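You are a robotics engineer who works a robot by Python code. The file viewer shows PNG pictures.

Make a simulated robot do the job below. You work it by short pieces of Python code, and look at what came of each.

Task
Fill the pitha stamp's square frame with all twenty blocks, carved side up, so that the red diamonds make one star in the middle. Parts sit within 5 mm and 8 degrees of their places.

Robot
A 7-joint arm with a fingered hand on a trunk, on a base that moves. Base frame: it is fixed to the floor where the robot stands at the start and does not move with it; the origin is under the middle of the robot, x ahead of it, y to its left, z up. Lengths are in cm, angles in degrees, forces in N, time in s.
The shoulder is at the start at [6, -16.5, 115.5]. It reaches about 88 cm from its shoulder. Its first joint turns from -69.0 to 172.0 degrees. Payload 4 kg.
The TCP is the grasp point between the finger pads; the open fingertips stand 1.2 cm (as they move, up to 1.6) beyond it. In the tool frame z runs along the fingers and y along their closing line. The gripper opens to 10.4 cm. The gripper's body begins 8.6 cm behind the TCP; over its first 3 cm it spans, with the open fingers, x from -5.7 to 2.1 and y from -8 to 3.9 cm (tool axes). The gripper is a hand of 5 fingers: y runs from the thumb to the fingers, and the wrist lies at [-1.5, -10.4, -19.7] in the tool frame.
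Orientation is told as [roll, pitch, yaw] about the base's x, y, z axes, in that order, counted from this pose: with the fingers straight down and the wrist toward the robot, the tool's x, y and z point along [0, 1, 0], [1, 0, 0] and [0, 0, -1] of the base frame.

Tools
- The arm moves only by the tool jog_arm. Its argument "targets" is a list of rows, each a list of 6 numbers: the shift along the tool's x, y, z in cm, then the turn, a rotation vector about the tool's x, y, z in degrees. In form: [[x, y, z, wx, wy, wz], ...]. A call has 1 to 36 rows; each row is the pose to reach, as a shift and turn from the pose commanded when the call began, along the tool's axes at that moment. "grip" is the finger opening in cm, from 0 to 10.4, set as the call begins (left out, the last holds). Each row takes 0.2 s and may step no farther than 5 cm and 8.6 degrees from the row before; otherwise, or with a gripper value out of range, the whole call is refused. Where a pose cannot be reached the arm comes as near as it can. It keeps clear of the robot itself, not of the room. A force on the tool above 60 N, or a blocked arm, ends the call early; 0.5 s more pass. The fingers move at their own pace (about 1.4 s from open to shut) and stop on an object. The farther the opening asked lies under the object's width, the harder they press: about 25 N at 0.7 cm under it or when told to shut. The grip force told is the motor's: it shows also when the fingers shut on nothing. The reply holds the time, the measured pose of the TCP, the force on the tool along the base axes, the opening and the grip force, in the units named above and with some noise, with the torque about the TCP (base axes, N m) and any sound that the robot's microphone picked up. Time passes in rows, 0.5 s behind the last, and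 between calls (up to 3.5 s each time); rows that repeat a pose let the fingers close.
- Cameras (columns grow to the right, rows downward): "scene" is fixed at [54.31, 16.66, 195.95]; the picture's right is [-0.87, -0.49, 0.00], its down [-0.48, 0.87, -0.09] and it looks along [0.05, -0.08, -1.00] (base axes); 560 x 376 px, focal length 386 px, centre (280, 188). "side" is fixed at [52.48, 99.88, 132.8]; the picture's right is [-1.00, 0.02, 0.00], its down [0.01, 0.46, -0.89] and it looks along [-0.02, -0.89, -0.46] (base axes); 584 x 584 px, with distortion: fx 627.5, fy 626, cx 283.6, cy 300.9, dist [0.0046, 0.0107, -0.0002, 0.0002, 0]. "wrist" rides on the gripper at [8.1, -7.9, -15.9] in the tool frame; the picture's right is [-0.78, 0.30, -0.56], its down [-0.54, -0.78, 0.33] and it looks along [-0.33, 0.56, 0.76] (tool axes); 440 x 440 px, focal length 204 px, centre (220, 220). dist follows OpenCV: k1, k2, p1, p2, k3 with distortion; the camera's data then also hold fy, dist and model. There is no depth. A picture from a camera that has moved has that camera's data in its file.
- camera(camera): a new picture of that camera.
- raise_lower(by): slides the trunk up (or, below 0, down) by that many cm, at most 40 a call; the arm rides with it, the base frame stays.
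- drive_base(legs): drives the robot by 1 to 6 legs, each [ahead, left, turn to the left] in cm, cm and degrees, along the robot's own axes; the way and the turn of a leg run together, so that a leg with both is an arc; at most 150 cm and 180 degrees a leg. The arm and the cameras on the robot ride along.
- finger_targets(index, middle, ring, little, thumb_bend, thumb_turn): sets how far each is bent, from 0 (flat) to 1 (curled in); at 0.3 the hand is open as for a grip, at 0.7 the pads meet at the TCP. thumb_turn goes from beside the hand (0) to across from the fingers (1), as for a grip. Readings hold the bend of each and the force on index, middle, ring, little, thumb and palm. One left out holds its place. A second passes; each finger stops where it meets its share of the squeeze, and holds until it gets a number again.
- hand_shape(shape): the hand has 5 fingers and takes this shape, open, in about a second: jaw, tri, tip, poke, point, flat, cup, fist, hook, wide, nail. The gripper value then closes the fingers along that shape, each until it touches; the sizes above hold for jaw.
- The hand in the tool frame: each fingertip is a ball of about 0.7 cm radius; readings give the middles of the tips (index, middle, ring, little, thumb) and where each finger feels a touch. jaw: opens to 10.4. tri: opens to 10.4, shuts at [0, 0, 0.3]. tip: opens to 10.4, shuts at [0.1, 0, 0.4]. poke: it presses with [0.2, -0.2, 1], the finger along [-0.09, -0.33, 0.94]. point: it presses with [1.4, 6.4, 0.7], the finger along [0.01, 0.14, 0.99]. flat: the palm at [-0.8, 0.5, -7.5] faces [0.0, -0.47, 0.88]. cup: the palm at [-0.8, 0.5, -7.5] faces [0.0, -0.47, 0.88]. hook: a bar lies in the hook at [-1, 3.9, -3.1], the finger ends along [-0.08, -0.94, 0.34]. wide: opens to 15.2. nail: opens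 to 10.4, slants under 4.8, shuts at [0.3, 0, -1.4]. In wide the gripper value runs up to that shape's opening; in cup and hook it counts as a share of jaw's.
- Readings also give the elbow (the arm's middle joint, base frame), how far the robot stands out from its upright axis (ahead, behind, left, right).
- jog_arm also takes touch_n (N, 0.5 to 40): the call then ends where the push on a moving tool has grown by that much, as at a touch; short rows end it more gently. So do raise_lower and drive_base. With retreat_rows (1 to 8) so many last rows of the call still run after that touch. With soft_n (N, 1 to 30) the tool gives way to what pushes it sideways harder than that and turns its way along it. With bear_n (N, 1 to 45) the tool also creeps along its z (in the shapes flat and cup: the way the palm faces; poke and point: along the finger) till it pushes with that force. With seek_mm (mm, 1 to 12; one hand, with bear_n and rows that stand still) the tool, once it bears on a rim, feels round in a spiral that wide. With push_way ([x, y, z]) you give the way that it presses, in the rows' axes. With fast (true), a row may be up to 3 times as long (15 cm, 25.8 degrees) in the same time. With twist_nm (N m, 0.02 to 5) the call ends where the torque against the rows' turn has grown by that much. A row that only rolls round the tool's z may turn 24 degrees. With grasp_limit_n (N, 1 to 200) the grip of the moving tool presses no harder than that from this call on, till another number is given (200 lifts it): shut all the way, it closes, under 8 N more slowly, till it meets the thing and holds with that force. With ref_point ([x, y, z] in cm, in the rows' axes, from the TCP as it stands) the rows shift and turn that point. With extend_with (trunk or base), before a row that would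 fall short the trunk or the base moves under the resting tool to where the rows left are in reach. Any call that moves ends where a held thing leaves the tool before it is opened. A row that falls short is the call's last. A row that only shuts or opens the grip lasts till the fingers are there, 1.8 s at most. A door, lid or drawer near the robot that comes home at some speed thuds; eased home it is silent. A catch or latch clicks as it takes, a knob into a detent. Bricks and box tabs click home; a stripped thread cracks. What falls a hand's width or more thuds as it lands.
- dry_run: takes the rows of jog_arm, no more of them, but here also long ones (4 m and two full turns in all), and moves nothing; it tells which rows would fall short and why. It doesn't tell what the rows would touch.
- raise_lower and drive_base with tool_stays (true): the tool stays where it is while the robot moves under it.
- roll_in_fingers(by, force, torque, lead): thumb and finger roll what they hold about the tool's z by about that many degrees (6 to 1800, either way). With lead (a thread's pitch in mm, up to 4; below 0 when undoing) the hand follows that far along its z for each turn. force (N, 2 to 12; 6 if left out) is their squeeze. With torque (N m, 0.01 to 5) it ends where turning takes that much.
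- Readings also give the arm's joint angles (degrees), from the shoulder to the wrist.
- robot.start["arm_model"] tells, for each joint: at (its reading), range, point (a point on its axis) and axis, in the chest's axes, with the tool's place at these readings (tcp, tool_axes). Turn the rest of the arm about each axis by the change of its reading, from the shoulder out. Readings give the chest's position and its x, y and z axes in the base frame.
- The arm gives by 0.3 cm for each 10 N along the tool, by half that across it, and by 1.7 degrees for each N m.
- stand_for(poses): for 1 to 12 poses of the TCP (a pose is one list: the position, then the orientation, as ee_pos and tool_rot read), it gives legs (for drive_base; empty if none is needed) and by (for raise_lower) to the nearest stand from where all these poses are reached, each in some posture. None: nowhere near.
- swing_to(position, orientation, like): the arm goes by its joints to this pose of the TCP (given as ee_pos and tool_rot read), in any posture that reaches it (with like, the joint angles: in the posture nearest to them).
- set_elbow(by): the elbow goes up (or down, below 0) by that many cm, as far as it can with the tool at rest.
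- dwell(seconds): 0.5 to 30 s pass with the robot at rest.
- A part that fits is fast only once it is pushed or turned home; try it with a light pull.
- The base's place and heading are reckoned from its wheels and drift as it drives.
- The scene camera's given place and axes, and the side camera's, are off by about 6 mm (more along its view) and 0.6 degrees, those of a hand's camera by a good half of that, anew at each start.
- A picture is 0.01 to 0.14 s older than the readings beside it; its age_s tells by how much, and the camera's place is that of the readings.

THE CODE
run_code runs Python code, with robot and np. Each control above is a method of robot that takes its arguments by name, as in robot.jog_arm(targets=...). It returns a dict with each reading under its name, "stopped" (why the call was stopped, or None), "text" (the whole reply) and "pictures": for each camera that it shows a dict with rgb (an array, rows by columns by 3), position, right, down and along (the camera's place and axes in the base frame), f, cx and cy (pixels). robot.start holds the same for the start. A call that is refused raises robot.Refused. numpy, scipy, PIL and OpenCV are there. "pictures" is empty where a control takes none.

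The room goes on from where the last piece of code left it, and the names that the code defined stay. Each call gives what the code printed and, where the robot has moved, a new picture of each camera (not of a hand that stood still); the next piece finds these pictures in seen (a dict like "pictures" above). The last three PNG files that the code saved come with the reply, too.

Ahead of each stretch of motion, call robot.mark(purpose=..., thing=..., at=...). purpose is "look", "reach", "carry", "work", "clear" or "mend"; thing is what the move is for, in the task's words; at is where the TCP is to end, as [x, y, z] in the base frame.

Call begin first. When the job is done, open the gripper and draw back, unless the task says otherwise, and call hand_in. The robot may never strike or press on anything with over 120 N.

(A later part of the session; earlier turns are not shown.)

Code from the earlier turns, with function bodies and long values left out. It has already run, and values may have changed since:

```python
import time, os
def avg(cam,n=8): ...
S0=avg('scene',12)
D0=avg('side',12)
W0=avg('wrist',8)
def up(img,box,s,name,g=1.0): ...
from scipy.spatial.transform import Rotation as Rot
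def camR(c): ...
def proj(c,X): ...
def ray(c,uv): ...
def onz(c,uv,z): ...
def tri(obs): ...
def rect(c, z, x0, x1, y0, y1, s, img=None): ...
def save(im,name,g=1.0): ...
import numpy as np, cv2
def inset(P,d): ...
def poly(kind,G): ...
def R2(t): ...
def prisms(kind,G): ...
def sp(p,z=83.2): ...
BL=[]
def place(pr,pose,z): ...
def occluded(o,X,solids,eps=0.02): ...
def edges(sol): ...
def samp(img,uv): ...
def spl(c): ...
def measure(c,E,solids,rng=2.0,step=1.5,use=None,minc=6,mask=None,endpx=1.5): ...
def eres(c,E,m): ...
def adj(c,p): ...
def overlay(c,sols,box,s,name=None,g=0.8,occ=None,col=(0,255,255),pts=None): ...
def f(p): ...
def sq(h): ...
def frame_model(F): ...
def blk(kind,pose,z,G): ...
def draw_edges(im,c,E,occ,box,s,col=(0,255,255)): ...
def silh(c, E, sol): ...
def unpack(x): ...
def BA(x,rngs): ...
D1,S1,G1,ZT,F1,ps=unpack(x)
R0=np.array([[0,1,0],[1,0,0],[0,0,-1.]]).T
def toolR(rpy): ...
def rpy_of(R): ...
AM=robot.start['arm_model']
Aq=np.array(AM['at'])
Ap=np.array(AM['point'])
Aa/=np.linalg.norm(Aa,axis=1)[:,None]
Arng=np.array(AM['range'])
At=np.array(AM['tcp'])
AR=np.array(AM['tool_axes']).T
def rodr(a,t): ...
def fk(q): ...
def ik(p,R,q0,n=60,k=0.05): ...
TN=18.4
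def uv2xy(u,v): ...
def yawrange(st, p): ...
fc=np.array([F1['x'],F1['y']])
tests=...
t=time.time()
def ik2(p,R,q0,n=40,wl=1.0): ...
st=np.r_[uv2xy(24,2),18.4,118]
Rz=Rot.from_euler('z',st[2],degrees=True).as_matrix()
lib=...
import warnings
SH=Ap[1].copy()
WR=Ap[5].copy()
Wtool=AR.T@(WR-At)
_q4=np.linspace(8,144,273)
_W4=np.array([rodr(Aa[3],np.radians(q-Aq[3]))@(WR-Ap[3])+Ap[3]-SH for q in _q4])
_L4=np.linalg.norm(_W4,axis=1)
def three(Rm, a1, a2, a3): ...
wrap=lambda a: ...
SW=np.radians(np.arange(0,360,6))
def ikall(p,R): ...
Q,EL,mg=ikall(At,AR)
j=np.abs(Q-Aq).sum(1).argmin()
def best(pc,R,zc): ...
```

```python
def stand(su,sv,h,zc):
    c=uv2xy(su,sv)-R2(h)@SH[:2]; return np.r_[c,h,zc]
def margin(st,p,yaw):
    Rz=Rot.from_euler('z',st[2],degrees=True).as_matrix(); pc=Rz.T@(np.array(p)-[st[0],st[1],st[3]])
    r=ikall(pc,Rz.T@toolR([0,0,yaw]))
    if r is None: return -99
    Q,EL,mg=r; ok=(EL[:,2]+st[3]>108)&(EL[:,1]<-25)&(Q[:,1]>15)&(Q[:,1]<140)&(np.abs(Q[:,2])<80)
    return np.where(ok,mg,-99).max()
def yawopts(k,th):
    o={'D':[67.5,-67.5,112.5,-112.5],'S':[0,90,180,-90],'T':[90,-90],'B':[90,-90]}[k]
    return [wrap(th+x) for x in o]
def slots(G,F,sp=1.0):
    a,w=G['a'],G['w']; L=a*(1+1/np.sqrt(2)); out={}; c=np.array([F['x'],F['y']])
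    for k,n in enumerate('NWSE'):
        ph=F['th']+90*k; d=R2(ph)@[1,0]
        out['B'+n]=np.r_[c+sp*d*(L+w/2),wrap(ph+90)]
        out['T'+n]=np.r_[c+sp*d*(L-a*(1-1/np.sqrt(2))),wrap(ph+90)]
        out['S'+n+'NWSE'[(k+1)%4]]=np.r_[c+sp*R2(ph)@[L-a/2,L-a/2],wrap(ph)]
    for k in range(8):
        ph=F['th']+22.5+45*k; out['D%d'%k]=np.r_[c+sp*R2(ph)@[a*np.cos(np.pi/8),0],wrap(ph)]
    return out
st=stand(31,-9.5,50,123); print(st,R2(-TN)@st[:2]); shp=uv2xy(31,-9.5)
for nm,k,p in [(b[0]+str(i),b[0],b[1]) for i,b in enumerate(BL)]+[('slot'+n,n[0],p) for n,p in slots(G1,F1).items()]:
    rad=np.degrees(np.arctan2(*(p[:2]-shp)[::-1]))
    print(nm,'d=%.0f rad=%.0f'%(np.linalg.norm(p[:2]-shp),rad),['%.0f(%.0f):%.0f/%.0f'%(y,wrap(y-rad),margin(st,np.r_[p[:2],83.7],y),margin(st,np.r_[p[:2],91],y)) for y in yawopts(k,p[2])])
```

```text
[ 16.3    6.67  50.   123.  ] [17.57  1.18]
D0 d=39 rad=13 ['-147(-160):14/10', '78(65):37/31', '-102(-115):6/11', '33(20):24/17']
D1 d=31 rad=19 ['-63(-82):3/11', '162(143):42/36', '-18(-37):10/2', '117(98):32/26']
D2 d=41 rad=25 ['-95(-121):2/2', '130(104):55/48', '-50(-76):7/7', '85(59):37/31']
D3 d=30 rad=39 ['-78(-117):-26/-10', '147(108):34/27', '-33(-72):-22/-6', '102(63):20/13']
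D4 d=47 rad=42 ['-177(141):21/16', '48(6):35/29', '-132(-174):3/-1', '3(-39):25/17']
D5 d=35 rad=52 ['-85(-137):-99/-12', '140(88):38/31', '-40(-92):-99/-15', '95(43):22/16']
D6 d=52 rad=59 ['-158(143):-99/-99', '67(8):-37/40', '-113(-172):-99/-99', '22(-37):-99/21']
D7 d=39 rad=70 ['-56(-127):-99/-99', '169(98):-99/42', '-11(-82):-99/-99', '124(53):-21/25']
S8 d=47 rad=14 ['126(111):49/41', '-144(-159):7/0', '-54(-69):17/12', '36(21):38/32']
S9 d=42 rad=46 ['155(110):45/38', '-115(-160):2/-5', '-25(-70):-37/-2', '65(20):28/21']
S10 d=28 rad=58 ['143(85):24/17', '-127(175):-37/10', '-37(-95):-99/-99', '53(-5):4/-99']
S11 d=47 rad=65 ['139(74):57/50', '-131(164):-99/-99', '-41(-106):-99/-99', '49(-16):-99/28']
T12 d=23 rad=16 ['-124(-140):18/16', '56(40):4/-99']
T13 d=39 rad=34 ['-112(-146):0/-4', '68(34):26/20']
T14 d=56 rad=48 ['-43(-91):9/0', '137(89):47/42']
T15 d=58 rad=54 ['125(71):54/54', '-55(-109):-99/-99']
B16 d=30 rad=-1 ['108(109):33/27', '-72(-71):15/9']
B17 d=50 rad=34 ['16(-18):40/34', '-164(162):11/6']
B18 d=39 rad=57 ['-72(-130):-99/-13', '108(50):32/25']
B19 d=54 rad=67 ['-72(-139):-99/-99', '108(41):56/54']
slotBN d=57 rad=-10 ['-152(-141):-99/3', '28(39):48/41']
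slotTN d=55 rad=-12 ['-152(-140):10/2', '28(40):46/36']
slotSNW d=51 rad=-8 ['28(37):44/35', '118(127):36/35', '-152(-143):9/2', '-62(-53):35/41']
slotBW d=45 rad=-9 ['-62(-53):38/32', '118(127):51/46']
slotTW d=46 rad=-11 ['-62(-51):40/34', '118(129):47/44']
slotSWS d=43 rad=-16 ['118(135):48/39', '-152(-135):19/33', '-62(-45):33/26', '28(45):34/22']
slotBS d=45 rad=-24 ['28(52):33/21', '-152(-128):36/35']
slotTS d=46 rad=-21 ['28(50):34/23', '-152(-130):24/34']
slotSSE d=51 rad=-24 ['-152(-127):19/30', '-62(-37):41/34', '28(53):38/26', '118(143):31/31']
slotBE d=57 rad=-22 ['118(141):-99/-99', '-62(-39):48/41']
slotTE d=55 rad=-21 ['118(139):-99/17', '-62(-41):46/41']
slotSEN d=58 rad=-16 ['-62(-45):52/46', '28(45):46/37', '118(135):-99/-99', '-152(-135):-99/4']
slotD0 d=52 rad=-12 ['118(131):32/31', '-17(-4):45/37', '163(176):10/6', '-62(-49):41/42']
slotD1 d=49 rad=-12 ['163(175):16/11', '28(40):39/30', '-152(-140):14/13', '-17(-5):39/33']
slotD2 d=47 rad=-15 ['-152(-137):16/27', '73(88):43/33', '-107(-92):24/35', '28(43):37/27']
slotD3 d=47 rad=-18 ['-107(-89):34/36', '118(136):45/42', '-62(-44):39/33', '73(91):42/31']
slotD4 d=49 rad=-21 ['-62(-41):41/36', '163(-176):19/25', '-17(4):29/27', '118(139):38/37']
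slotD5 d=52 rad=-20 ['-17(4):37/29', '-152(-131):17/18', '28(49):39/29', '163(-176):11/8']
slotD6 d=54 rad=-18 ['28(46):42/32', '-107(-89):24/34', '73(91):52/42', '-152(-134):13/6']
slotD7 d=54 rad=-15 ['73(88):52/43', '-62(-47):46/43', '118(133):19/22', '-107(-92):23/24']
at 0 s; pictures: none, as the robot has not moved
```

```python
for (su,sv,h,zc) in [(30,-9,65,123),(30,-9,75,123)]:
  st=stand(su,sv,h,zc); print(st,R2(-TN)@st[:2]); shp=uv2xy(su,sv)
  for nm,k,p in [(b[0]+str(i),b[0],b[1]) for i,b in enumerate(BL)]+[('slot'+n,n[0],p) for n,p in slots(G1,F1).items()]:
    rad=np.degrees(np.arctan2(*(p[:2]-shp)[::-1]))
    print(nm,'d=%.0f rad=%.0f'%(np.linalg.norm(p[:2]-shp),rad),['%.0f(%.0f):%.0f/%.0f'%(y,wrap(y-rad),margin(st,np.r_[p[:2],83.7],y),margin(st,np.r_[p[:2],89],y)) for y in yawopts(k,p[2]) if -100<wrap(y-rad)<140])
```

```text
[ 14.22   2.45  65.   123.  ] [14.27 -2.16]
D0 d=41 rad=13 ['78(65):39/33', '33(20):26/20']
D1 d=32 rad=18 ['-63(-81):9/18', '-18(-36):11/5', '117(99):34/29']
D2 d=42 rad=25 ['130(105):57/52', '-50(-75):12/13', '85(60):39/35']
D3 d=31 rad=38 ['147(110):35/31', '-33(-70):0/6', '102(65):22/16']
D4 d=48 rad=41 ['48(7):37/32', '3(-38):29/26']
D5 d=36 rad=51 ['140(90):39/34', '-40(-90):-2/-9', '95(45):24/19']
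D6 d=53 rad=58 ['67(9):48/43', '22(-36):32/25']
D7 d=39 rad=69 ['169(100):50/45', '-11(-80):-99/-99', '124(55):33/28']
S8 d=48 rad=14 ['126(112):51/52', '-54(-68):24/20', '36(22):41/36']
S9 d=43 rad=44 ['155(111):50/45', '-25(-69):7/3', '65(21):29/24']
S10 d=28 rad=56 ['143(87):25/20', '-37(-93):-27/-12', '53(-3):4/-99']
S11 d=47 rad=63 ['139(75):58/53', '49(-15):35/30']
T12 d=24 rad=15 ['56(41):5/-99']
T13 d=40 rad=33 ['68(35):28/23']
T14 d=56 rad=47 ['-43(-90):11/6', '137(90):46/45']
T15 d=59 rad=53 ['125(72):51/55']
B16 d=31 rad=-2 ['108(110):34/24', '-72(-70):18/13']
B17 d=50 rad=34 ['16(-17):42/37']
B18 d=40 rad=56 ['108(52):33/28']
B19 d=54 rad=66 ['108(42):61/56']
slotBN d=58 rad=-10 ['28(39):42/34']
slotTN d=56 rad=-12 ['28(40):40/32']
slotSNW d=52 rad=-8 ['28(37):37/29', '118(127):28/38', '-62(-53):48/42']
slotBW d=46 rad=-9 ['-62(-53):40/36', '118(127):46/39']
slotTW d=48 rad=-11 ['-62(-51):42/36', '118(129):47/40']
slotSWS d=44 rad=-16 ['118(134):43/35', '-62(-46):35/29', '28(44):33/24']
slotBS d=46 rad=-23 ['28(52):21/15']
slotTS d=48 rad=-21 ['28(49):30/14']
slotSSE d=52 rad=-24 ['-62(-38):36/27', '28(52):21/14']
slotBE d=58 rad=-22 ['-62(-40):41/33']
slotTE d=56 rad=-21 ['118(139):-99/-99', '-62(-41):40/33']
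slotSEN d=59 rad=-16 ['-62(-45):46/39', '28(45):40/35', '118(135):-99/-99']
slotD0 d=53 rad=-12 ['118(131):30/32', '-17(-4):21/29', '-62(-49):45/38']
slotD1 d=50 rad=-12 ['28(40):36/26', '-17(-5):22/28']
slotD2 d=48 rad=-14 ['73(88):39/30', '-107(-92):44/39', '28(43):35/25']
slotD3 d=48 rad=-18 ['-107(-89):45/38', '118(136):41/36', '-62(-44):37/29', '73(91):26/19']
slotD4 d=50 rad=-20 ['-62(-41):37/29', '-17(4):25/24', '118(139):22/30']
slotD5 d=53 rad=-20 ['-17(3):26/26', '28(48):36/17']
slotD6 d=55 rad=-18 ['28(46):40/32', '-107(-89):43/42', '73(91):26/32']
slotD7 d=55 rad=-15 ['73(88):44/41', '-62(-47):44/37', '118(133):-99/22', '-107(-92):38/42']
[ 14.22  -0.54  75.   123.  ] [13.32 -5.  ]
D0 d=41 rad=13 ['78(65):35/27', '33(20):26/20']
D1 d=32 rad=18 ['-63(-81):20/18', '-18(-36):11/5', '117(99):34/29']
D2 d=42 rad=25 ['130(105):49/44', '-50(-75):16/23', '85(60):39/35']
D3 d=31 rad=38 ['147(110):35/31', '-33(-70):5/12', '102(65):22/16']
D4 d=48 rad=41 ['48(7):37/32', '3(-38):32/29']
D5 d=36 rad=51 ['140(90):39/34', '-40(-90):-1/1', '95(45):24/19']
D6 d=53 rad=58 ['67(9):48/43', '22(-36):34/28']
D7 d=39 rad=69 ['169(100):50/45', '-11(-80):-37/-6', '124(55):33/28']
S8 d=48 rad=14 ['126(112):52/47', '-54(-68):28/39', '36(22):40/33']
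S9 d=43 rad=44 ['155(111):53/48', '-25(-69):11/8', '65(21):29/24']
S10 d=28 rad=56 ['143(87):25/20', '-37(-93):-4/-4', '53(-3):4/-99']
S11 d=47 rad=63 ['139(75):58/53', '49(-15):35/30']
T12 d=24 rad=15 ['56(41):5/-99']
T13 d=40 rad=33 ['68(35):28/23']
T14 d=56 rad=47 ['-43(-90):13/8', '137(90):46/47']
T15 d=59 rad=53 ['125(72):51/56']
B16 d=31 rad=-2 ['108(110):32/23', '-72(-70):18/13']
B17 d=50 rad=34 ['16(-17):42/37']
B18 d=40 rad=56 ['108(52):33/28']
B19 d=54 rad=66 ['108(42):61/56']
slotBN d=58 rad=-10 ['28(39):37/27']
slotTN d=56 rad=-12 ['28(40):27/20']
slotSNW d=52 rad=-8 ['28(37):35/27', '118(127):35/33', '-62(-53):41/34']
slotBW d=46 rad=-9 ['-62(-53):37/30', '118(127):33/34']
slotTW d=48 rad=-11 ['-62(-51):36/28', '118(129):27/31']
slotSWS d=44 rad=-16 ['118(134):27/18', '-62(-46):33/24', '28(44):18/13']
slotBS d=46 rad=-23 ['28(52):13/12']
slotTS d=48 rad=-21 ['28(49):11/15']
slotSSE d=52 rad=-24 ['-62(-38):35/26', '28(52):17/19']
slotBE d=58 rad=-22 ['-62(-40):39/31']
slotTE d=56 rad=-21 ['118(139):-99/-99', '-62(-41):38/29']
slotSEN d=59 rad=-16 ['-62(-45):41/34', '28(45):20/12', '118(135):-99/-99']
slotD0 d=53 rad=-12 ['118(131):25/23', '-17(-4):23/25', '-62(-49):39/31']
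slotD1 d=50 rad=-12 ['28(40):31/14', '-17(-5):24/23']
slotD2 d=48 rad=-14 ['73(88):17/10', '-107(-92):42/35', '28(43):21/15']
slotD3 d=48 rad=-18 ['-107(-89):39/32', '118(136):23/15', '-62(-44):33/25', '73(91):12/13']
slotD4 d=50 rad=-20 ['-62(-41):34/25', '-17(4):23/18', '118(139):14/11']
slotD5 d=53 rad=-20 ['-17(3):29/13', '28(48):7/7']
slotD6 d=55 rad=-18 ['28(46):19/4', '-107(-89):46/40', '73(91):13/7']
slotD7 d=55 rad=-15 ['73(88):13/12', '-62(-47):39/32', '118(133):-99/19', '-107(-92):48/42']
at 0 s; pictures: none, as the robot has not moved
```

```python
st=stand(30.5,-10,58,123); print(st)
h=58-0.2; d=R2(-0.2)@(st[:2]-[-0.13,0.07]); al=R2(-h/2)@d/(np.sin(np.radians(h/2))/np.radians(h/2)); print(al)
end=np.r_[st[:2]+R2(58)@[45.5,-25.5],112.2]
robot.mark(purpose='reach',thing='border strip on the tray',at=list(map(float,end)))
r=robot.hand_shape(shape='tip'); print(r['text'])
Dt=avg('side',4); Wt=avg('wrist',3)
r=robot.raise_lower(by=7.3); print(r['text'])
r=robot.drive_base(legs=[[float(al[0]),float(al[1]),float(h)]]); print(r['text'])
up(Dt['rgb'],(250,40,380,160),8,'a.png',0.7)
up(Wt['rgb'],(160,160,340,360),5,'b.png',0.7)
```

```text
[ 15.32   3.73  58.   123.  ]
[15.95 -4.5 ]
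time: 0.9
ee_pos: [45.49, -25.53, 104.9]
tool_rot: [0.1, 0.1, 0.1]
contact_force: [0.2, 0.6, 0.1]
ft_torque: [0.02, 0.02, -0.03]
finger_gap: 10.31
grip_force: 0.1
shape: tip
bend: [0.31, 0.9, 0.92, 0.92, 0.3, 0.97]
finger forces: [0.0, 0.0, 0.0, 0.1, 0.0, 0.0]
fingertips: [[0.1, 5.79, 0.35], [-0.96, -0.37, -4.2], [-2.52, -0.85, -5.0], [-3.55, -0.85, -5.5], [-0.04, -5.85, 0.21]]
joint angles: [-5.7, 126.6, 7.4, 129.1, 87.0, -42.5, 57.0]
elbow: [10.17, -43.83, 135.84]
trunk travel left (down, up): [-65.0, 26.0]
robot x, y, heading: [-0.13, 0.07, 0.2]
stands out: [52.2, 24.0, 24.0, 52.2]
chest position: [0.18, -0.37, 115.67]
chest axes: [[1.0, 0.0, -0.0013], [0.0, 1.0, 0.0032], [0.0013, -0.0032, 1.0]]
time: 2.3
ee_pos: [45.52, -25.59, 112.12]
tool_rot: [0.1, 0.2, 0.1]
contact_force: [0.4, -1.2, -0.7]
ft_torque: [0.05, 0.01, 0.01]
finger_gap: 10.37
grip_force: 0.0
shape: tip
bend: [0.3, 0.93, 0.95, 0.96, 0.3, 0.97]
finger forces: [0.1, 0.0, 0.0, 0.0, 0.0, 0.0]
fingertips: [[0.01, 5.87, 0.21], [-0.87, -0.45, -4.79], [-2.49, -0.66, -5.52], [-3.6, -0.79, -6.07], [0.02, -6.04, 0.18]]
joint angles: [-5.9, 126.6, 7.6, 128.9, 87.0, -42.4, 57.0]
elbow: [9.99, -43.84, 142.59]
trunk travel left (down, up): [-72.3, 18.7]
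robot x, y, heading: [-0.13, 0.07, 0.2]
stands out: [52.3, 24.0, 24.0, 52.3]
chest position: [0.16, -0.47, 122.77]
chest axes: [[1.0, 0.0, -0.0015], [0.0, 1.0, 0.0033], [0.0015, -0.0033, 1.0]]
time: 5.8
ee_pos: [60.64, 30.07, 112.15]
tool_rot: [0.1, 0.2, 59.5]
contact_force: [0.3, 0.0, -0.4]
ft_torque: [0.01, 0.01, 0.02]
finger_gap: 10.37
grip_force: 0.0
shape: tip
bend: [0.3, 0.93, 0.95, 0.96, 0.3, 0.97]
finger forces: [0.1, 0.0, 0.0, 0.1, 0.0, 0.1]
fingertips: [[0.01, 5.87, 0.21], [-0.87, -0.45, -4.79], [-2.49, -0.66, -5.52], [-3.6, -0.79, -6.07], [0.02, -6.04, 0.18]]
joint angles: [-5.8, 126.6, 7.6, 129.0, 87.1, -42.5, 57.0]
elbow: [58.41, -9.6, 142.97]
trunk travel left (down, up): [-72.3, 18.7]
robot x, y, heading: [15.74, 3.81, 59.6]
stands out: [52.3, 24.0, 24.0, 52.2]
chest position: [15.95, 3.89, 122.79]
chest axes: [[0.5079, 0.8614, -0.0016], [-0.8614, 0.5079, 0.0032], [0.0036, -0.0003, 1.0]]
at 6 s; pictures: scene, wrist, side, a.png, b.png
```

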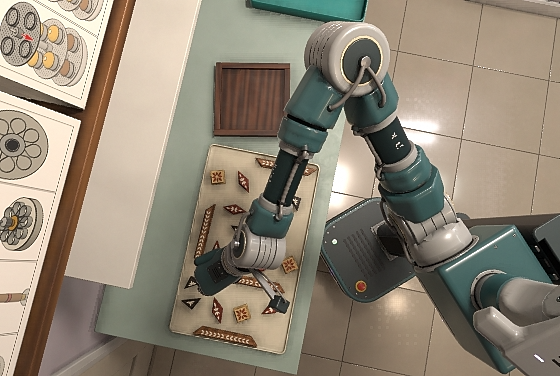

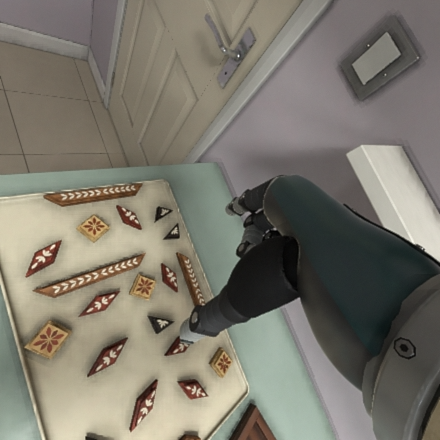

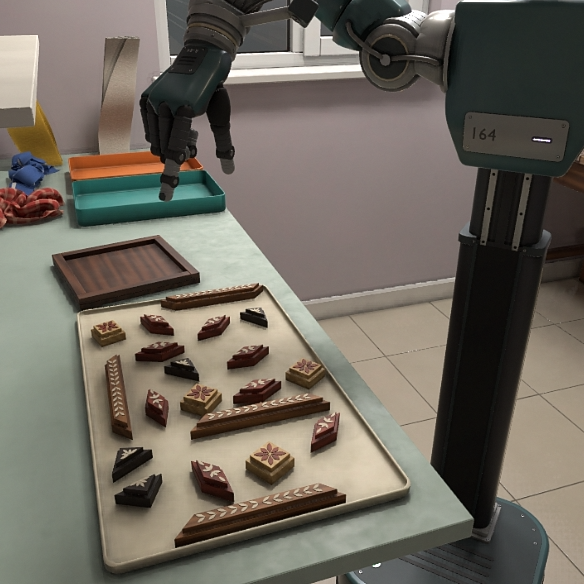

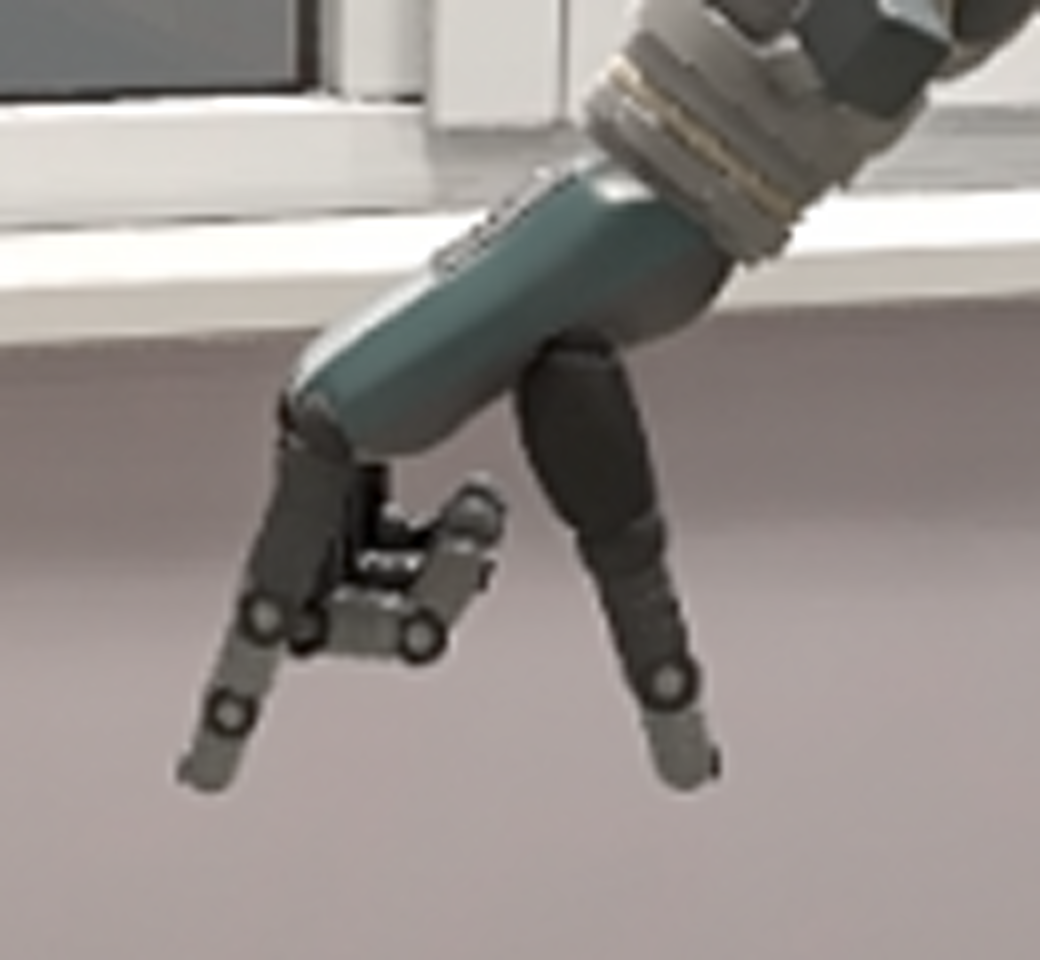

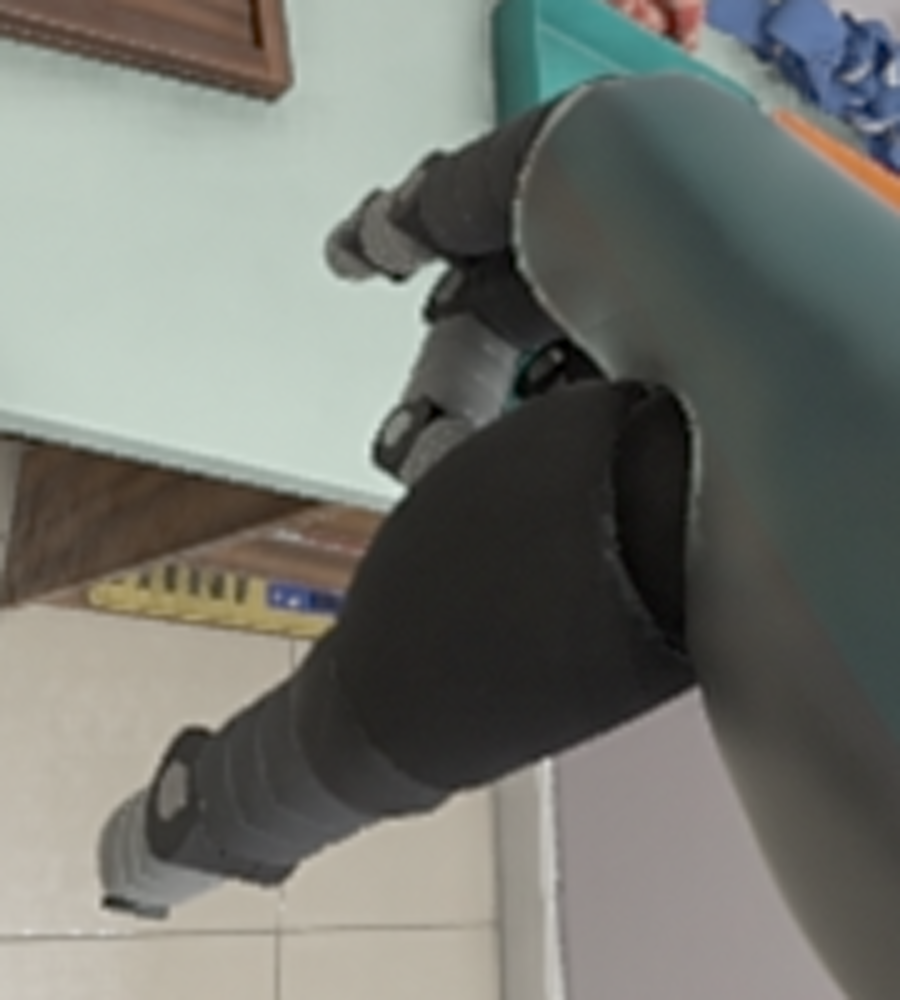

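```python
def avg(cam,n=6):
    L=[];PP=[]
    for i in range(n):
        r=robot.camera(camera=cam); p=r['pictures'][cam]; L.append(p['rgb'].astype(np.float32)); PP.append(np.r_[p['position'],p['right'],p['down'],p['along']])
    q=dict(p); L=np.array(L); m=L.mean((1,2,3)); q['rgb']=np.mean(L,0); q['sd']=np.std(L,0).mean(); q['r']=r; q['means']=m
    PP=np.array(PP); q['psd']=PP.std(0); PP=PP.mean(0); q['position'],q['right'],q['down'],q['along']=PP.reshape(4,3)
    return q
W1=avg('wrist',8); print(W1['psd'],W1['means'],W1['sd'],{k:v for k,v in W1['r'].items() if k!='pictures'})
print(W1['position'],W1['right'],W1['down'],W1['along'],W1['f'])
Dh1=avg('side',4)
sols=sum([blk(b[0],b[1],ZT,G1)[0] for b in BL],[])
overlay(W1,sols,(0,160,280,440),4,'a.png')
R=toolR(r['tool_rot']); print(R.T@(W1['position']-r['ee_pos']),camR(W1)@R)
R=toolR(robot.start['tool_rot']); print(R.T@(W0['position']-robot.start['ee_pos']),camR(W0)@R)
tips=np.array(r['fingertips'])@toolR(r['tool_rot']).T+r['ee_pos']
overlay(Dh1,None,(120,80,260,220),7,'b.png',pts=tips) if False else overlay(dict(D1,rgb=Dh1['rgb']),None,(120,80,260,220),7,'b.png',pts=tips)
overlay(W1,None,(160,170,290,360),6,'c.png',pts=tips)
```

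```text
[0. 0. 0. 0. 0. 0. 0. 0. 0. 0. 0. 0.] [103.94 104.57 101.66 106.89 100.02  95.1   91.93 101.91] 4.7341323 {'stopped': None, 'text': 'taken', 'taken': ''}
[ 49.82  27.51 128.06] [ 0.82 -0.14  0.55] [ 0.07 -0.94 -0.33] [ 0.57  0.31 -0.76] 204.1
[  8.05  -7.75 -15.87] [[-0.78  0.3  -0.56]
 [-0.53 -0.78  0.33]
 [-0.33  0.56  0.76]]
[  8.19  -7.82 -15.86] [[-0.78  0.3  -0.56]
 [-0.54 -0.78  0.33]
 [-0.33  0.56  0.76]]
at 6 s; pictures: a.png, b.png, c.png
```

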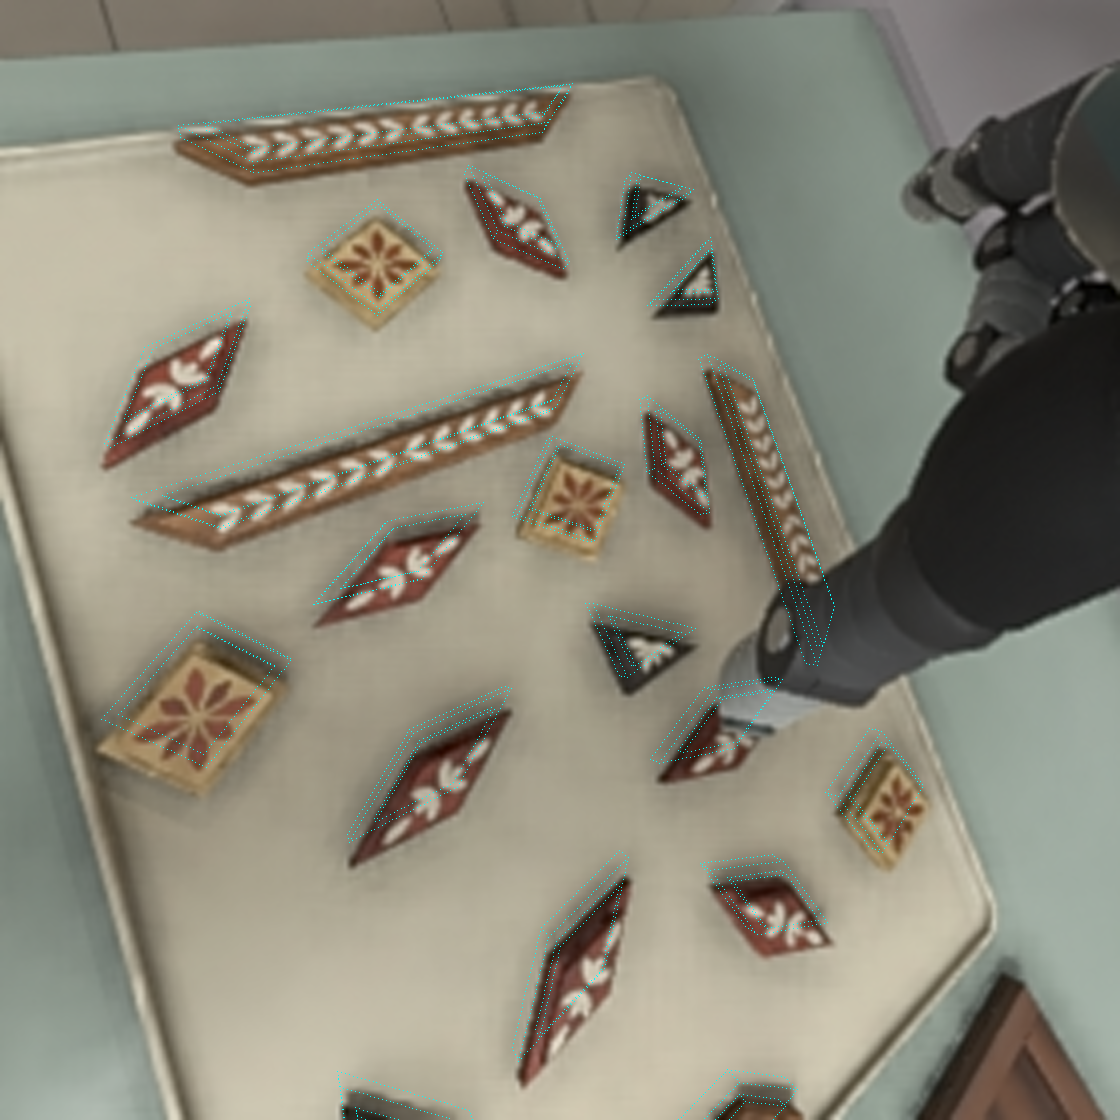

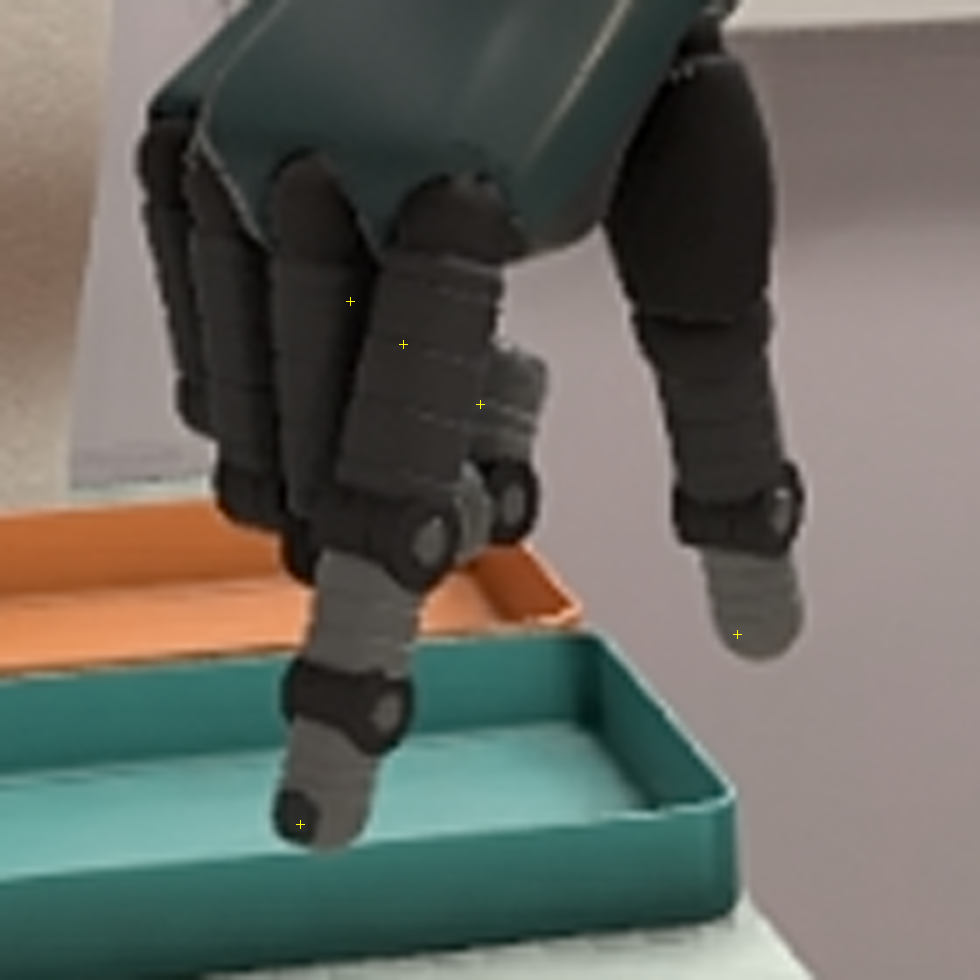

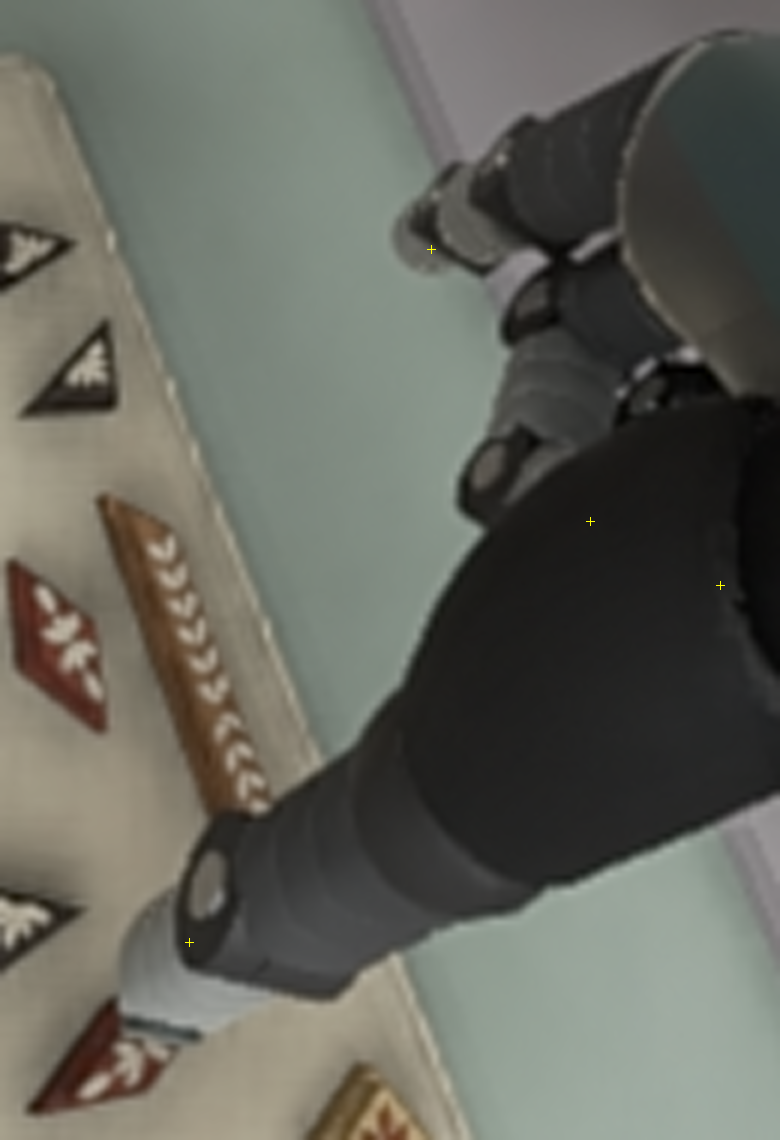

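```python
lib=r'''
# nominal camera in the tool frame (as the pictures report it), refined from readings
CT_obs=[]
def note_ct(r,c):
    R=toolR(r['tool_rot']); CT_obs.append((R.T@(c['position']-np.array(r['ee_pos'])),camR(c)@R))
    global CTp,CTR
    CTp=np.mean([a for a,b in CT_obs],0); U,s,Vt=np.linalg.svd(np.mean([b for a,b in CT_obs],0)); CTR=U@Vt
def tool_of(c):
    R=camR(c).T@CTR; return np.asarray(c['position'])-R@CTp,R
def wcam(c,he):
    p,R=tool_of(c); return adj(c,np.r_[R@he[:3],R@he[3:6]])
def ball_pts(c,X,r,dirs):
    o=np.asarray(c['position'],float); v=X-o; L=np.linalg.norm(v); v=v/L
    n=dirs-np.outer(dirs@v,v); n/=np.linalg.norm(n,axis=1)[:,None]
    return X+r*(n*np.sqrt(1-(r/L)**2)-v*r/L),n
def grad_search(c,u,n,rng,minc=6):
    d=np.stack([n[:,1],-n[:,0]],1); s=np.arange(-rng-0.5,rng+0.51,0.125)
    pr=sum(samp(spl(c),u[:,None]+n[:,None]*s[None,:,None]+d[:,None]*o) for o in (-0.6,0,0.6))/3
    df=pr[:,8:]-pr[:,:-8]; g=np.linalg.norm(df,axis=2); s=s[4:-4]
    pk=np.zeros_like(g,bool); pk[:,1:-1]=(g[:,1:-1]>=g[:,:-2])&(g[:,1:-1]>g[:,2:])
    sc=g*pk*np.exp(-0.5*(s/(0.7*rng))**2); j=sc.argmax(1); ar=np.arange(len(j)); j=np.clip(j,1,len(s)-2)
    a,b,cc=g[ar,j-1],g[ar,j],g[ar,j+1]
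    off=s[j]+0.125*0.5*(a-cc)/np.minimum(a-2*b+cc,-1e-6)
    lum=pr.mean(2); k=j+4; hi=lum[ar,np.clip(k+8,0,lum.shape[1]-1)]; lo=lum[ar,np.clip(k-8,0,lum.shape[1]-1)]
    return (sc[ar,j]>0)&(b>minc),u+n*off[:,None],b,(hi-lo)/(hi+lo+1)
def measure(c,E,solids,rng=2.0,step=1.5,use=None,minc=5,mask=None,endpx=1.5):
    ei=[];tt=[]
    for k,e in enumerate(E):
        if use is not None and not use[k]: continue
        if ((e-c['position'])@np.array(c['along'])).min()<3: continue
        u=proj(c,e); L=np.linalg.norm(u[1]-u[0])
        if L<2*endpx+0.5 or L>1500: continue
        n=max(1,int((L-2*endpx)/step)); t=(endpx+(np.arange(n)+0.5)*(L-2*endpx)/n)/L
        ei+= [k]*n; tt+=list(t)
    if not ei: return None
    ei=np.array(ei);tt=np.array(tt)
    X=E[ei,0]+(E[ei,1]-E[ei,0])*tt[:,None]
    u=proj(c,X); H,Wd=c['rgb'].shape[:2]
    ok=(u[:,0]>4)&(u[:,0]<Wd-4)&(u[:,1]>4)&(u[:,1]<H-4)
    if not ok.any(): return None
    ok&=~occluded(np.asarray(c['position'],float),X,solids)
    if mask is not None:
        ok&=~mask[np.clip(u[:,1].astype(int),0,H-1),np.clip(u[:,0].astype(int),0,Wd-1)]
    ei,tt,X,u=ei[ok],tt[ok],X[ok],u[ok]
    if len(ei)==0: return None
    d=proj(c,X+(E[ei,1]-E[ei,0])*0.01)-u; d/=np.linalg.norm(d,axis=1)[:,None]; n=np.stack([-d[:,1],d[:,0]],1)
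    # drop points that have another visible edge close by and alongside
    df=u[:,None]-u[None]; dn=np.abs((df*n[:,None]).sum(2)); dt=np.abs((df*d[:,None]).sum(2))
    crowd=((ei[:,None]!=ei[None])&(dn<1.6)&(dt<step*0.7)).any(1)
    ok,uv,g,con=grad_search(c,u,n,rng,minc)
    if not ok.any(): return None
    w=np.minimum(g/35,1.0)*np.where(crowd,0.4,1)
    return dict(ei=ei[ok],t=tt[ok],n=n[ok],uv=uv[ok],w=w[ok],con=con[ok])
def eres(c,E,m,beta=0):
    X=E[m['ei'],0]+(E[m['ei'],1]-E[m['ei'],0])*m['t'][:,None]
    return (((proj(c,X)-m['uv'])*m['n']).sum(1)+beta*m['con'])*m['w']
def measure_ball(c,X,r,axis,rng,cmin=0.25):
    o=np.asarray(c['position'],float); v=(X-o)/np.linalg.norm(X-o); a=axis-(axis@v)*v; sa=np.linalg.norm(a); a/=sa; b=np.cross(v,a)
    t=np.radians(np.arange(-84,85,12)); dirs=np.outer(np.cos(t),a)+np.outer(np.sin(t),b)
    P,n3=ball_pts(c,X,r,dirs); u=proj(c,P); tg=proj(c,P+0.01*np.cross(v,n3))-u; n=np.stack([tg[:,1],-tg[:,0]],1); n/=np.linalg.norm(n,axis=1)[:,None]
    ok,uv,g,con=grad_search(c,u,n,rng,8)
    return dict(dirs=dirs[ok],n=n[ok],uv=uv[ok],w=np.minimum(g/30,1)[ok],con=con[ok])
def bres(c,X,r,m,beta=0):
    if len(m['w'])==0: return np.zeros(0)
    P,_=ball_pts(c,X,r,m['dirs']); return (((proj(c,P)-m['uv'])*m['n']).sum(1)+beta*m['con'])*m['w']
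def gn(terms,x,free,iters=4,k=1.5,ret=False):
    # terms: list of (fun, idx, robust)
    x=x.copy(); free=np.array(free); pos={int(f):i for i,f in enumerate(free)}
    for it in range(iters):
        H=np.zeros((len(free),)*2); g=np.zeros(len(free)); rr=[]
        for fun,idx,rob in terms:
            r=fun(x); rr.append(r)
            idx=[i for i in idx if i in pos]
            if len(r)==0 or not idx: continue
            J=[]
            for i in idx:
                y=x.copy(); y[i]+=1e-3; J.append((fun(y)-r)/1e-3)
            J=np.array(J).T; w=1/(1+(r/k)**2) if rob else np.ones(len(r)); ii=[pos[i] for i in idx]
            H[np.ix_(ii,ii)]+=J.T@(J*w[:,None]); g[ii]+=J.T@(w*r)
        H+=1e-3*np.eye(len(free)); x[free]-=np.linalg.solve(H,g)
    if ret: return x,np.sqrt(np.diag(np.linalg.inv(H))),rr
    return x
'''
open('lib7.py','w').write(lib); exec(lib)
note_ct(robot.start,W0); note_ct(r,W1); print(CTp,CTR)
def pmask(polys,shape=(440,440)):
    m=np.zeros(shape,np.uint8)
    for p in polys: cv2.fillPoly(m,[np.array(p,np.int32)],1)
    return m>0
MASK_OPEN=pmask([[(220,207),(240,186),(275,171),(440,171),(440,440),(360,440),(298,310),(255,322),(218,341),(190,348),(175,336),(180,315),(218,287),(235,256),(234,225)]])
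# wrist pose against the map, coarse to fine
def pose_cam(c,ids,mask,rngs,p0=np.zeros(6)):
    mods=[blk(BL[j][0],BL[j][1],ZT,G1) for j in ids]; p=p0.copy(); spl(c)
    for rng in rngs:
        cc=adj(c,p); T=[]
        for m in mods:
            mm=measure(cc,m[1],m[0],rng,use=silh(cc,m[1],m[0]),mask=mask,step=2)
            if mm is not None: T.append(((lambda x,E=m[1],mm=mm: eres(adj(c,x),E,mm)/(0.15*rng)),range(6),True))
        p,sdv,rr=gn(T,p,range(6),ret=True); print(rng,p,np.median(np.abs(np.concatenate(rr)))*0.15*rng)
    return p
pw1=pose_cam(W1,range(20),MASK_OPEN,[5,4,3,2,1.5],np.array([0,0.9,0,0,0,0]))
overlay(adj(W1,pw1),sols,(0,160,280,440),4,'a.png')
```

```text
[  8.12  -7.79 -15.87] [[-0.78  0.3  -0.56]
 [-0.53 -0.78  0.33]
 [-0.33  0.56  0.76]]
5 [ 0.36  1.34 -0.19 -0.42  0.44 -0.29] 0.31781193167455263
4 [ 0.3   1.42 -0.21 -0.5   0.38 -0.31] 0.281541576233254
3 [ 0.27  1.22 -0.27 -0.27  0.34 -0.27] 0.2233832284315864
2 [ 0.24  1.09 -0.29 -0.13  0.3  -0.25] 0.16787453045417008
1.5 [ 0.27  1.04 -0.29 -0.08  0.34 -0.25] 0.15595899521288553
at 6 s; pictures: a.png
```

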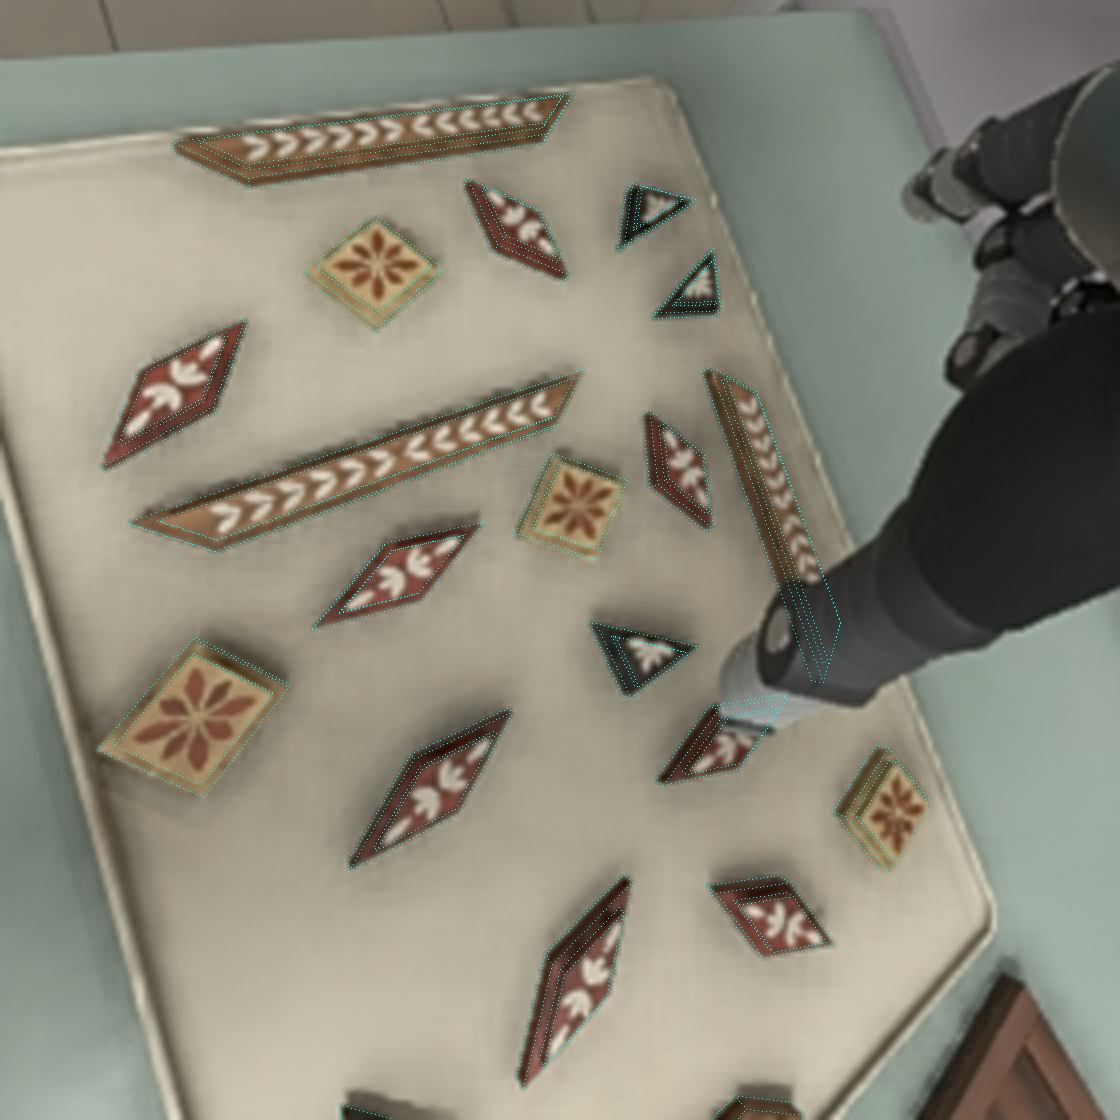

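```python
lib=r'''
from math import comb
LOG=[]
def look(n=4,r=None):
    global WC
    WC=avg('wrist',n)
    if r is not None: note_ct(r,WC); WC['tips']=np.array(r['fingertips']); WC['gap']=r['finger_gap']
    return WC
def cur():
    return tool_of(robot.camera(camera='wrist')['pictures']['wrist'])
def path(p0,Ra,ctrl,Rb,vmax=4.2,wmax=7.5,rot=(0.0,1.0),nmin=2,rv=None):
    C=np.array([p0]+list(ctrl),float); n=len(C)-1; u=np.linspace(0,1,400)
    P=sum(comb(n,i)*(u**i*(1-u)**(n-i))[:,None]*C[i] for i in range(n+1))
    if rv is None: rv=Rot.from_matrix(Rb@Ra.T).as_rotvec()
    ang=np.degrees(np.linalg.norm(rv))
    ds=np.r_[0,np.cumsum(np.linalg.norm(np.diff(P,axis=0),axis=1))]; s=ds/ds[-1] if ds[-1]>1e-6 else u
    f=np.clip((s-rot[0])/(rot[1]-rot[0]),0,1); f=0.5*f+0.5*f*f*(3-2*f)
    cost=np.r_[0,np.cumsum(np.maximum(np.diff(ds)/vmax,np.diff(f)*ang/wmax))]+1e-9*u
    for N in range(nmin,37):
        t=(np.arange(N)+0.5)/N; ramp=min(0.5,2.5/N); v=np.minimum(1,np.minimum(t,1-t)/ramp); v=v/v.sum()
        if v.max()*cost[-1]<=1.0: break
    uu=np.interp(np.cumsum(v)*cost[-1],cost,u)
    return [(np.array([np.interp(x,u,P[:,k]) for k in range(3)]),Rot.from_rotvec(rv*np.interp(x,u,f)).as_matrix()@Ra) for x in uu]
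def rows_of(p0,Ra,poses):
    return [[float(v) for v in np.r_[Ra.T@(p-p0),np.degrees(Rot.from_matrix(Ra.T@R).as_rotvec())]] for p,R in poses]
def brief(r):
    keys=['stopped','time','ee_pos','tool_rot','contact_force','finger_gap','grip_force','finger forces','joint angles','elbow']
    print({k:r.get(k) for k in keys}); print('tips',r['fingertips'][0],r['fingertips'][4],'chest z',r['chest position'][2])
    extra=[l for l in r['text'].split('\n') if l.split(':')[0] not in ('time','ee_pos','tool_rot','contact_force','ft_torque','finger_gap','grip_force','shape','bend','finger forces','fingertips','joint angles','elbow','trunk travel left (down, up)','robot x, y, heading','stands out','chest position','chest axes')]
    if extra: print(extra)
def go(ctrl,Rb,grip=None,check=True,kw={},**pk):
    global LAST
    p0,Ra=cur(); rows=rows_of(p0,Ra,path(p0,Ra,ctrl,Rb,**pk))
    if check:
        d=robot.dry_run(targets=rows); print('dry:',d['text'][:300])
        if check=='only': return d
        if 'short' in d['text'] and 'no row' not in d['text'].lower() and 'none' not in d['text'].lower(): raise RuntimeError('dry run failed')
    a=dict(kw)
    if grip is not None: a['grip']=float(grip)
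    r=robot.jog_arm(targets=rows,**a); LAST=r; LOG.append((rows,a,{k:v for k,v in r.items() if k!='pictures'})); print(len(rows),'rows'); brief(r)
    p,R=cur(); print('reached err',p-np.array(ctrl[-1]),np.degrees(Rot.from_matrix(R@Rb.T).as_rotvec()))
    return r
'''
open('lib8.py','w').write(lib); exec(lib)
W1['tips']=np.array(r['fingertips']); Dh1['tips']=W1['tips']; Dh1['wc']=W1
tgt=np.r_[BL[17][1][:2]+[-0.3,-1.0],83.6+8]; p0,Ra=cur(); print(p0,rpy_of(Ra))
d=go([tgt+[0,0,8],tgt],toolR([0,0,16.2]),check='only'); print({k:v for k,v in d.items()})
```

```text
[ 60.72  30.06 112.15] [ 0.11  0.2  59.49]
dry: every row is in reach
fingertips at the last pose, as now bent (base frame): [[78.4, 29.6, 91.5], [72.7, 27.0, 96.4], [72.9, 25.3, 97.2], [73.1, 24.3, 97.8], [67.1, 26.3, 91.5]]
{'stopped': None, 'text': 'every row is in reach\nfingertips at the last pose, as now bent (base frame): [[78.4, 29.6, 91.5], [72.7, 27.0, 96.4], [72.9, 25.3, 97.2], [73.1, 24.3, 97.8], [67.1, 26.3, 91.5]]', 'every row is in reach': '', 'fingertips at the last pose, as now bent (base frame)': [[78.4, 29.6, 91.5], [72.7, 27.0, 96.4], [72.9, 25.3, 97.2], [73.1, 24.3, 97.8], [67.1, 26.3, 91.5]], 'pictures': {}}
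at 6 s; pictures: scene, wrist, side
```

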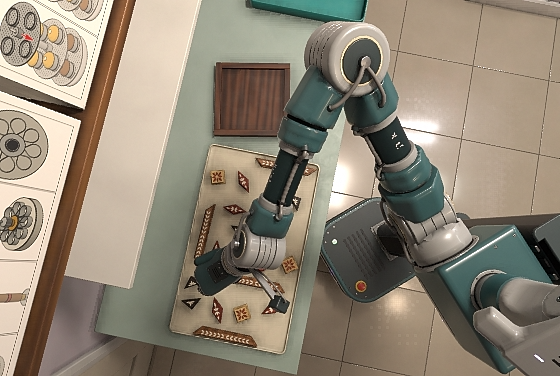

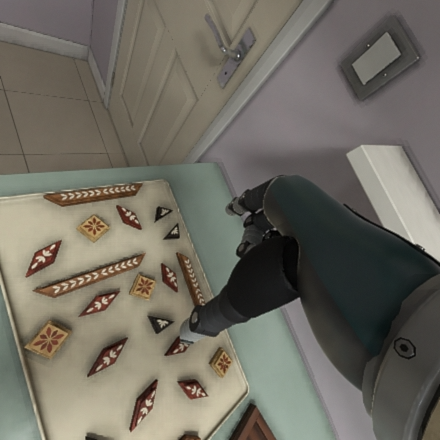

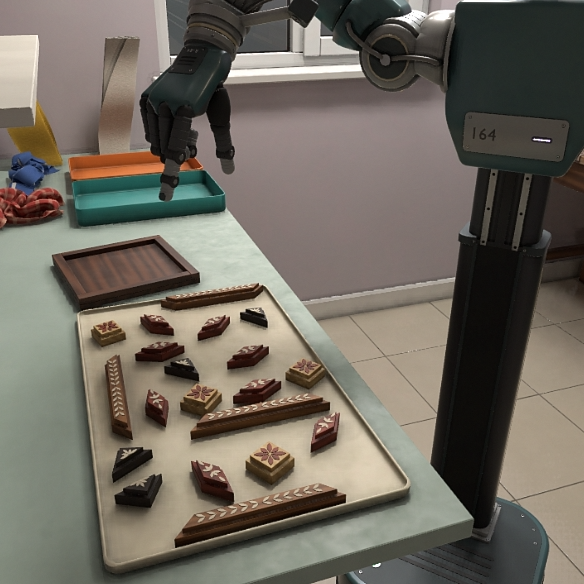

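```python
lib=r'''
def go(ctrl,Rb,grip=None,check=True,kw={},**pk):
    global LAST
    p0,Ra=cur(); rows=rows_of(p0,Ra,path(p0,Ra,ctrl,Rb,**pk))
    if check:
        d=robot.dry_run(targets=rows); ok=d['text'].startswith('every row is in reach')
        if not ok or check=='only': print('dry:',d['text'][:600])
        if check=='only': return ok
        if not ok: raise RuntimeError('dry run failed')
    a=dict(kw)
    if grip is not None: a['grip']=float(grip)
    r=robot.jog_arm(targets=rows,**a); LAST=r; LOG.append((rows,a,{k:v for k,v in r.items() if k!='pictures'})); print(len(rows),'rows'); brief(r)
    p,R=cur(); print('reached err',p-np.array(ctrl[-1]),np.degrees(Rot.from_matrix(R@Rb.T).as_rotvec()))
    return r
def mark(purpose,thing,at): robot.mark(purpose=purpose,thing=thing,at=[round(float(v),2) for v in at])
'''
open('lib9.py','w').write(lib); exec(lib)
tgt[2]=83.6+6.5
mark('reach','border strip',tgt)
r=go([tgt+[0,0,8],tgt],toolR([0,0,16.2]),grip=3.6)
W2=look(6,r); Dh2=avg('side',4); Dh2['tips']=W2['tips']; Dh2['wc']=W2
up(W2['rgb'],(100,130,340,370),5,'a.png',0.7); up(Dh2['rgb'],(60,230,220,400),6,'b.png',0.7)
```

```text
9 rows
{'stopped': None, 'time': 8.5, 'ee_pos': [73.0, 28.04, 90.27], 'tool_rot': [0.1, 0.0, 16.1], 'contact_force': [0.2, 0.7, 0.4], 'finger_gap': 3.68, 'grip_force': 0.0, 'finger forces': [0.0, 0.0, 0.0, 0.1, 0.0, 0.1], 'joint angles': [-54.2, 123.1, 17.8, 112.7, 45.8, -53.7, 117.8], 'elbow': [65.32, 0.99, 132.31]}
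tips [0.07, 2.49, 0.38] [-0.01, -2.59, 0.26] chest z 122.78
["joints allow a turn about the tool's z of: [80.0, -140.0]"]
reached err [-0.12  0.1  -0.01] [ 0.15  0.   -0.14]
at 9 s; pictures: scene, wrist, side, a.png, b.png
```

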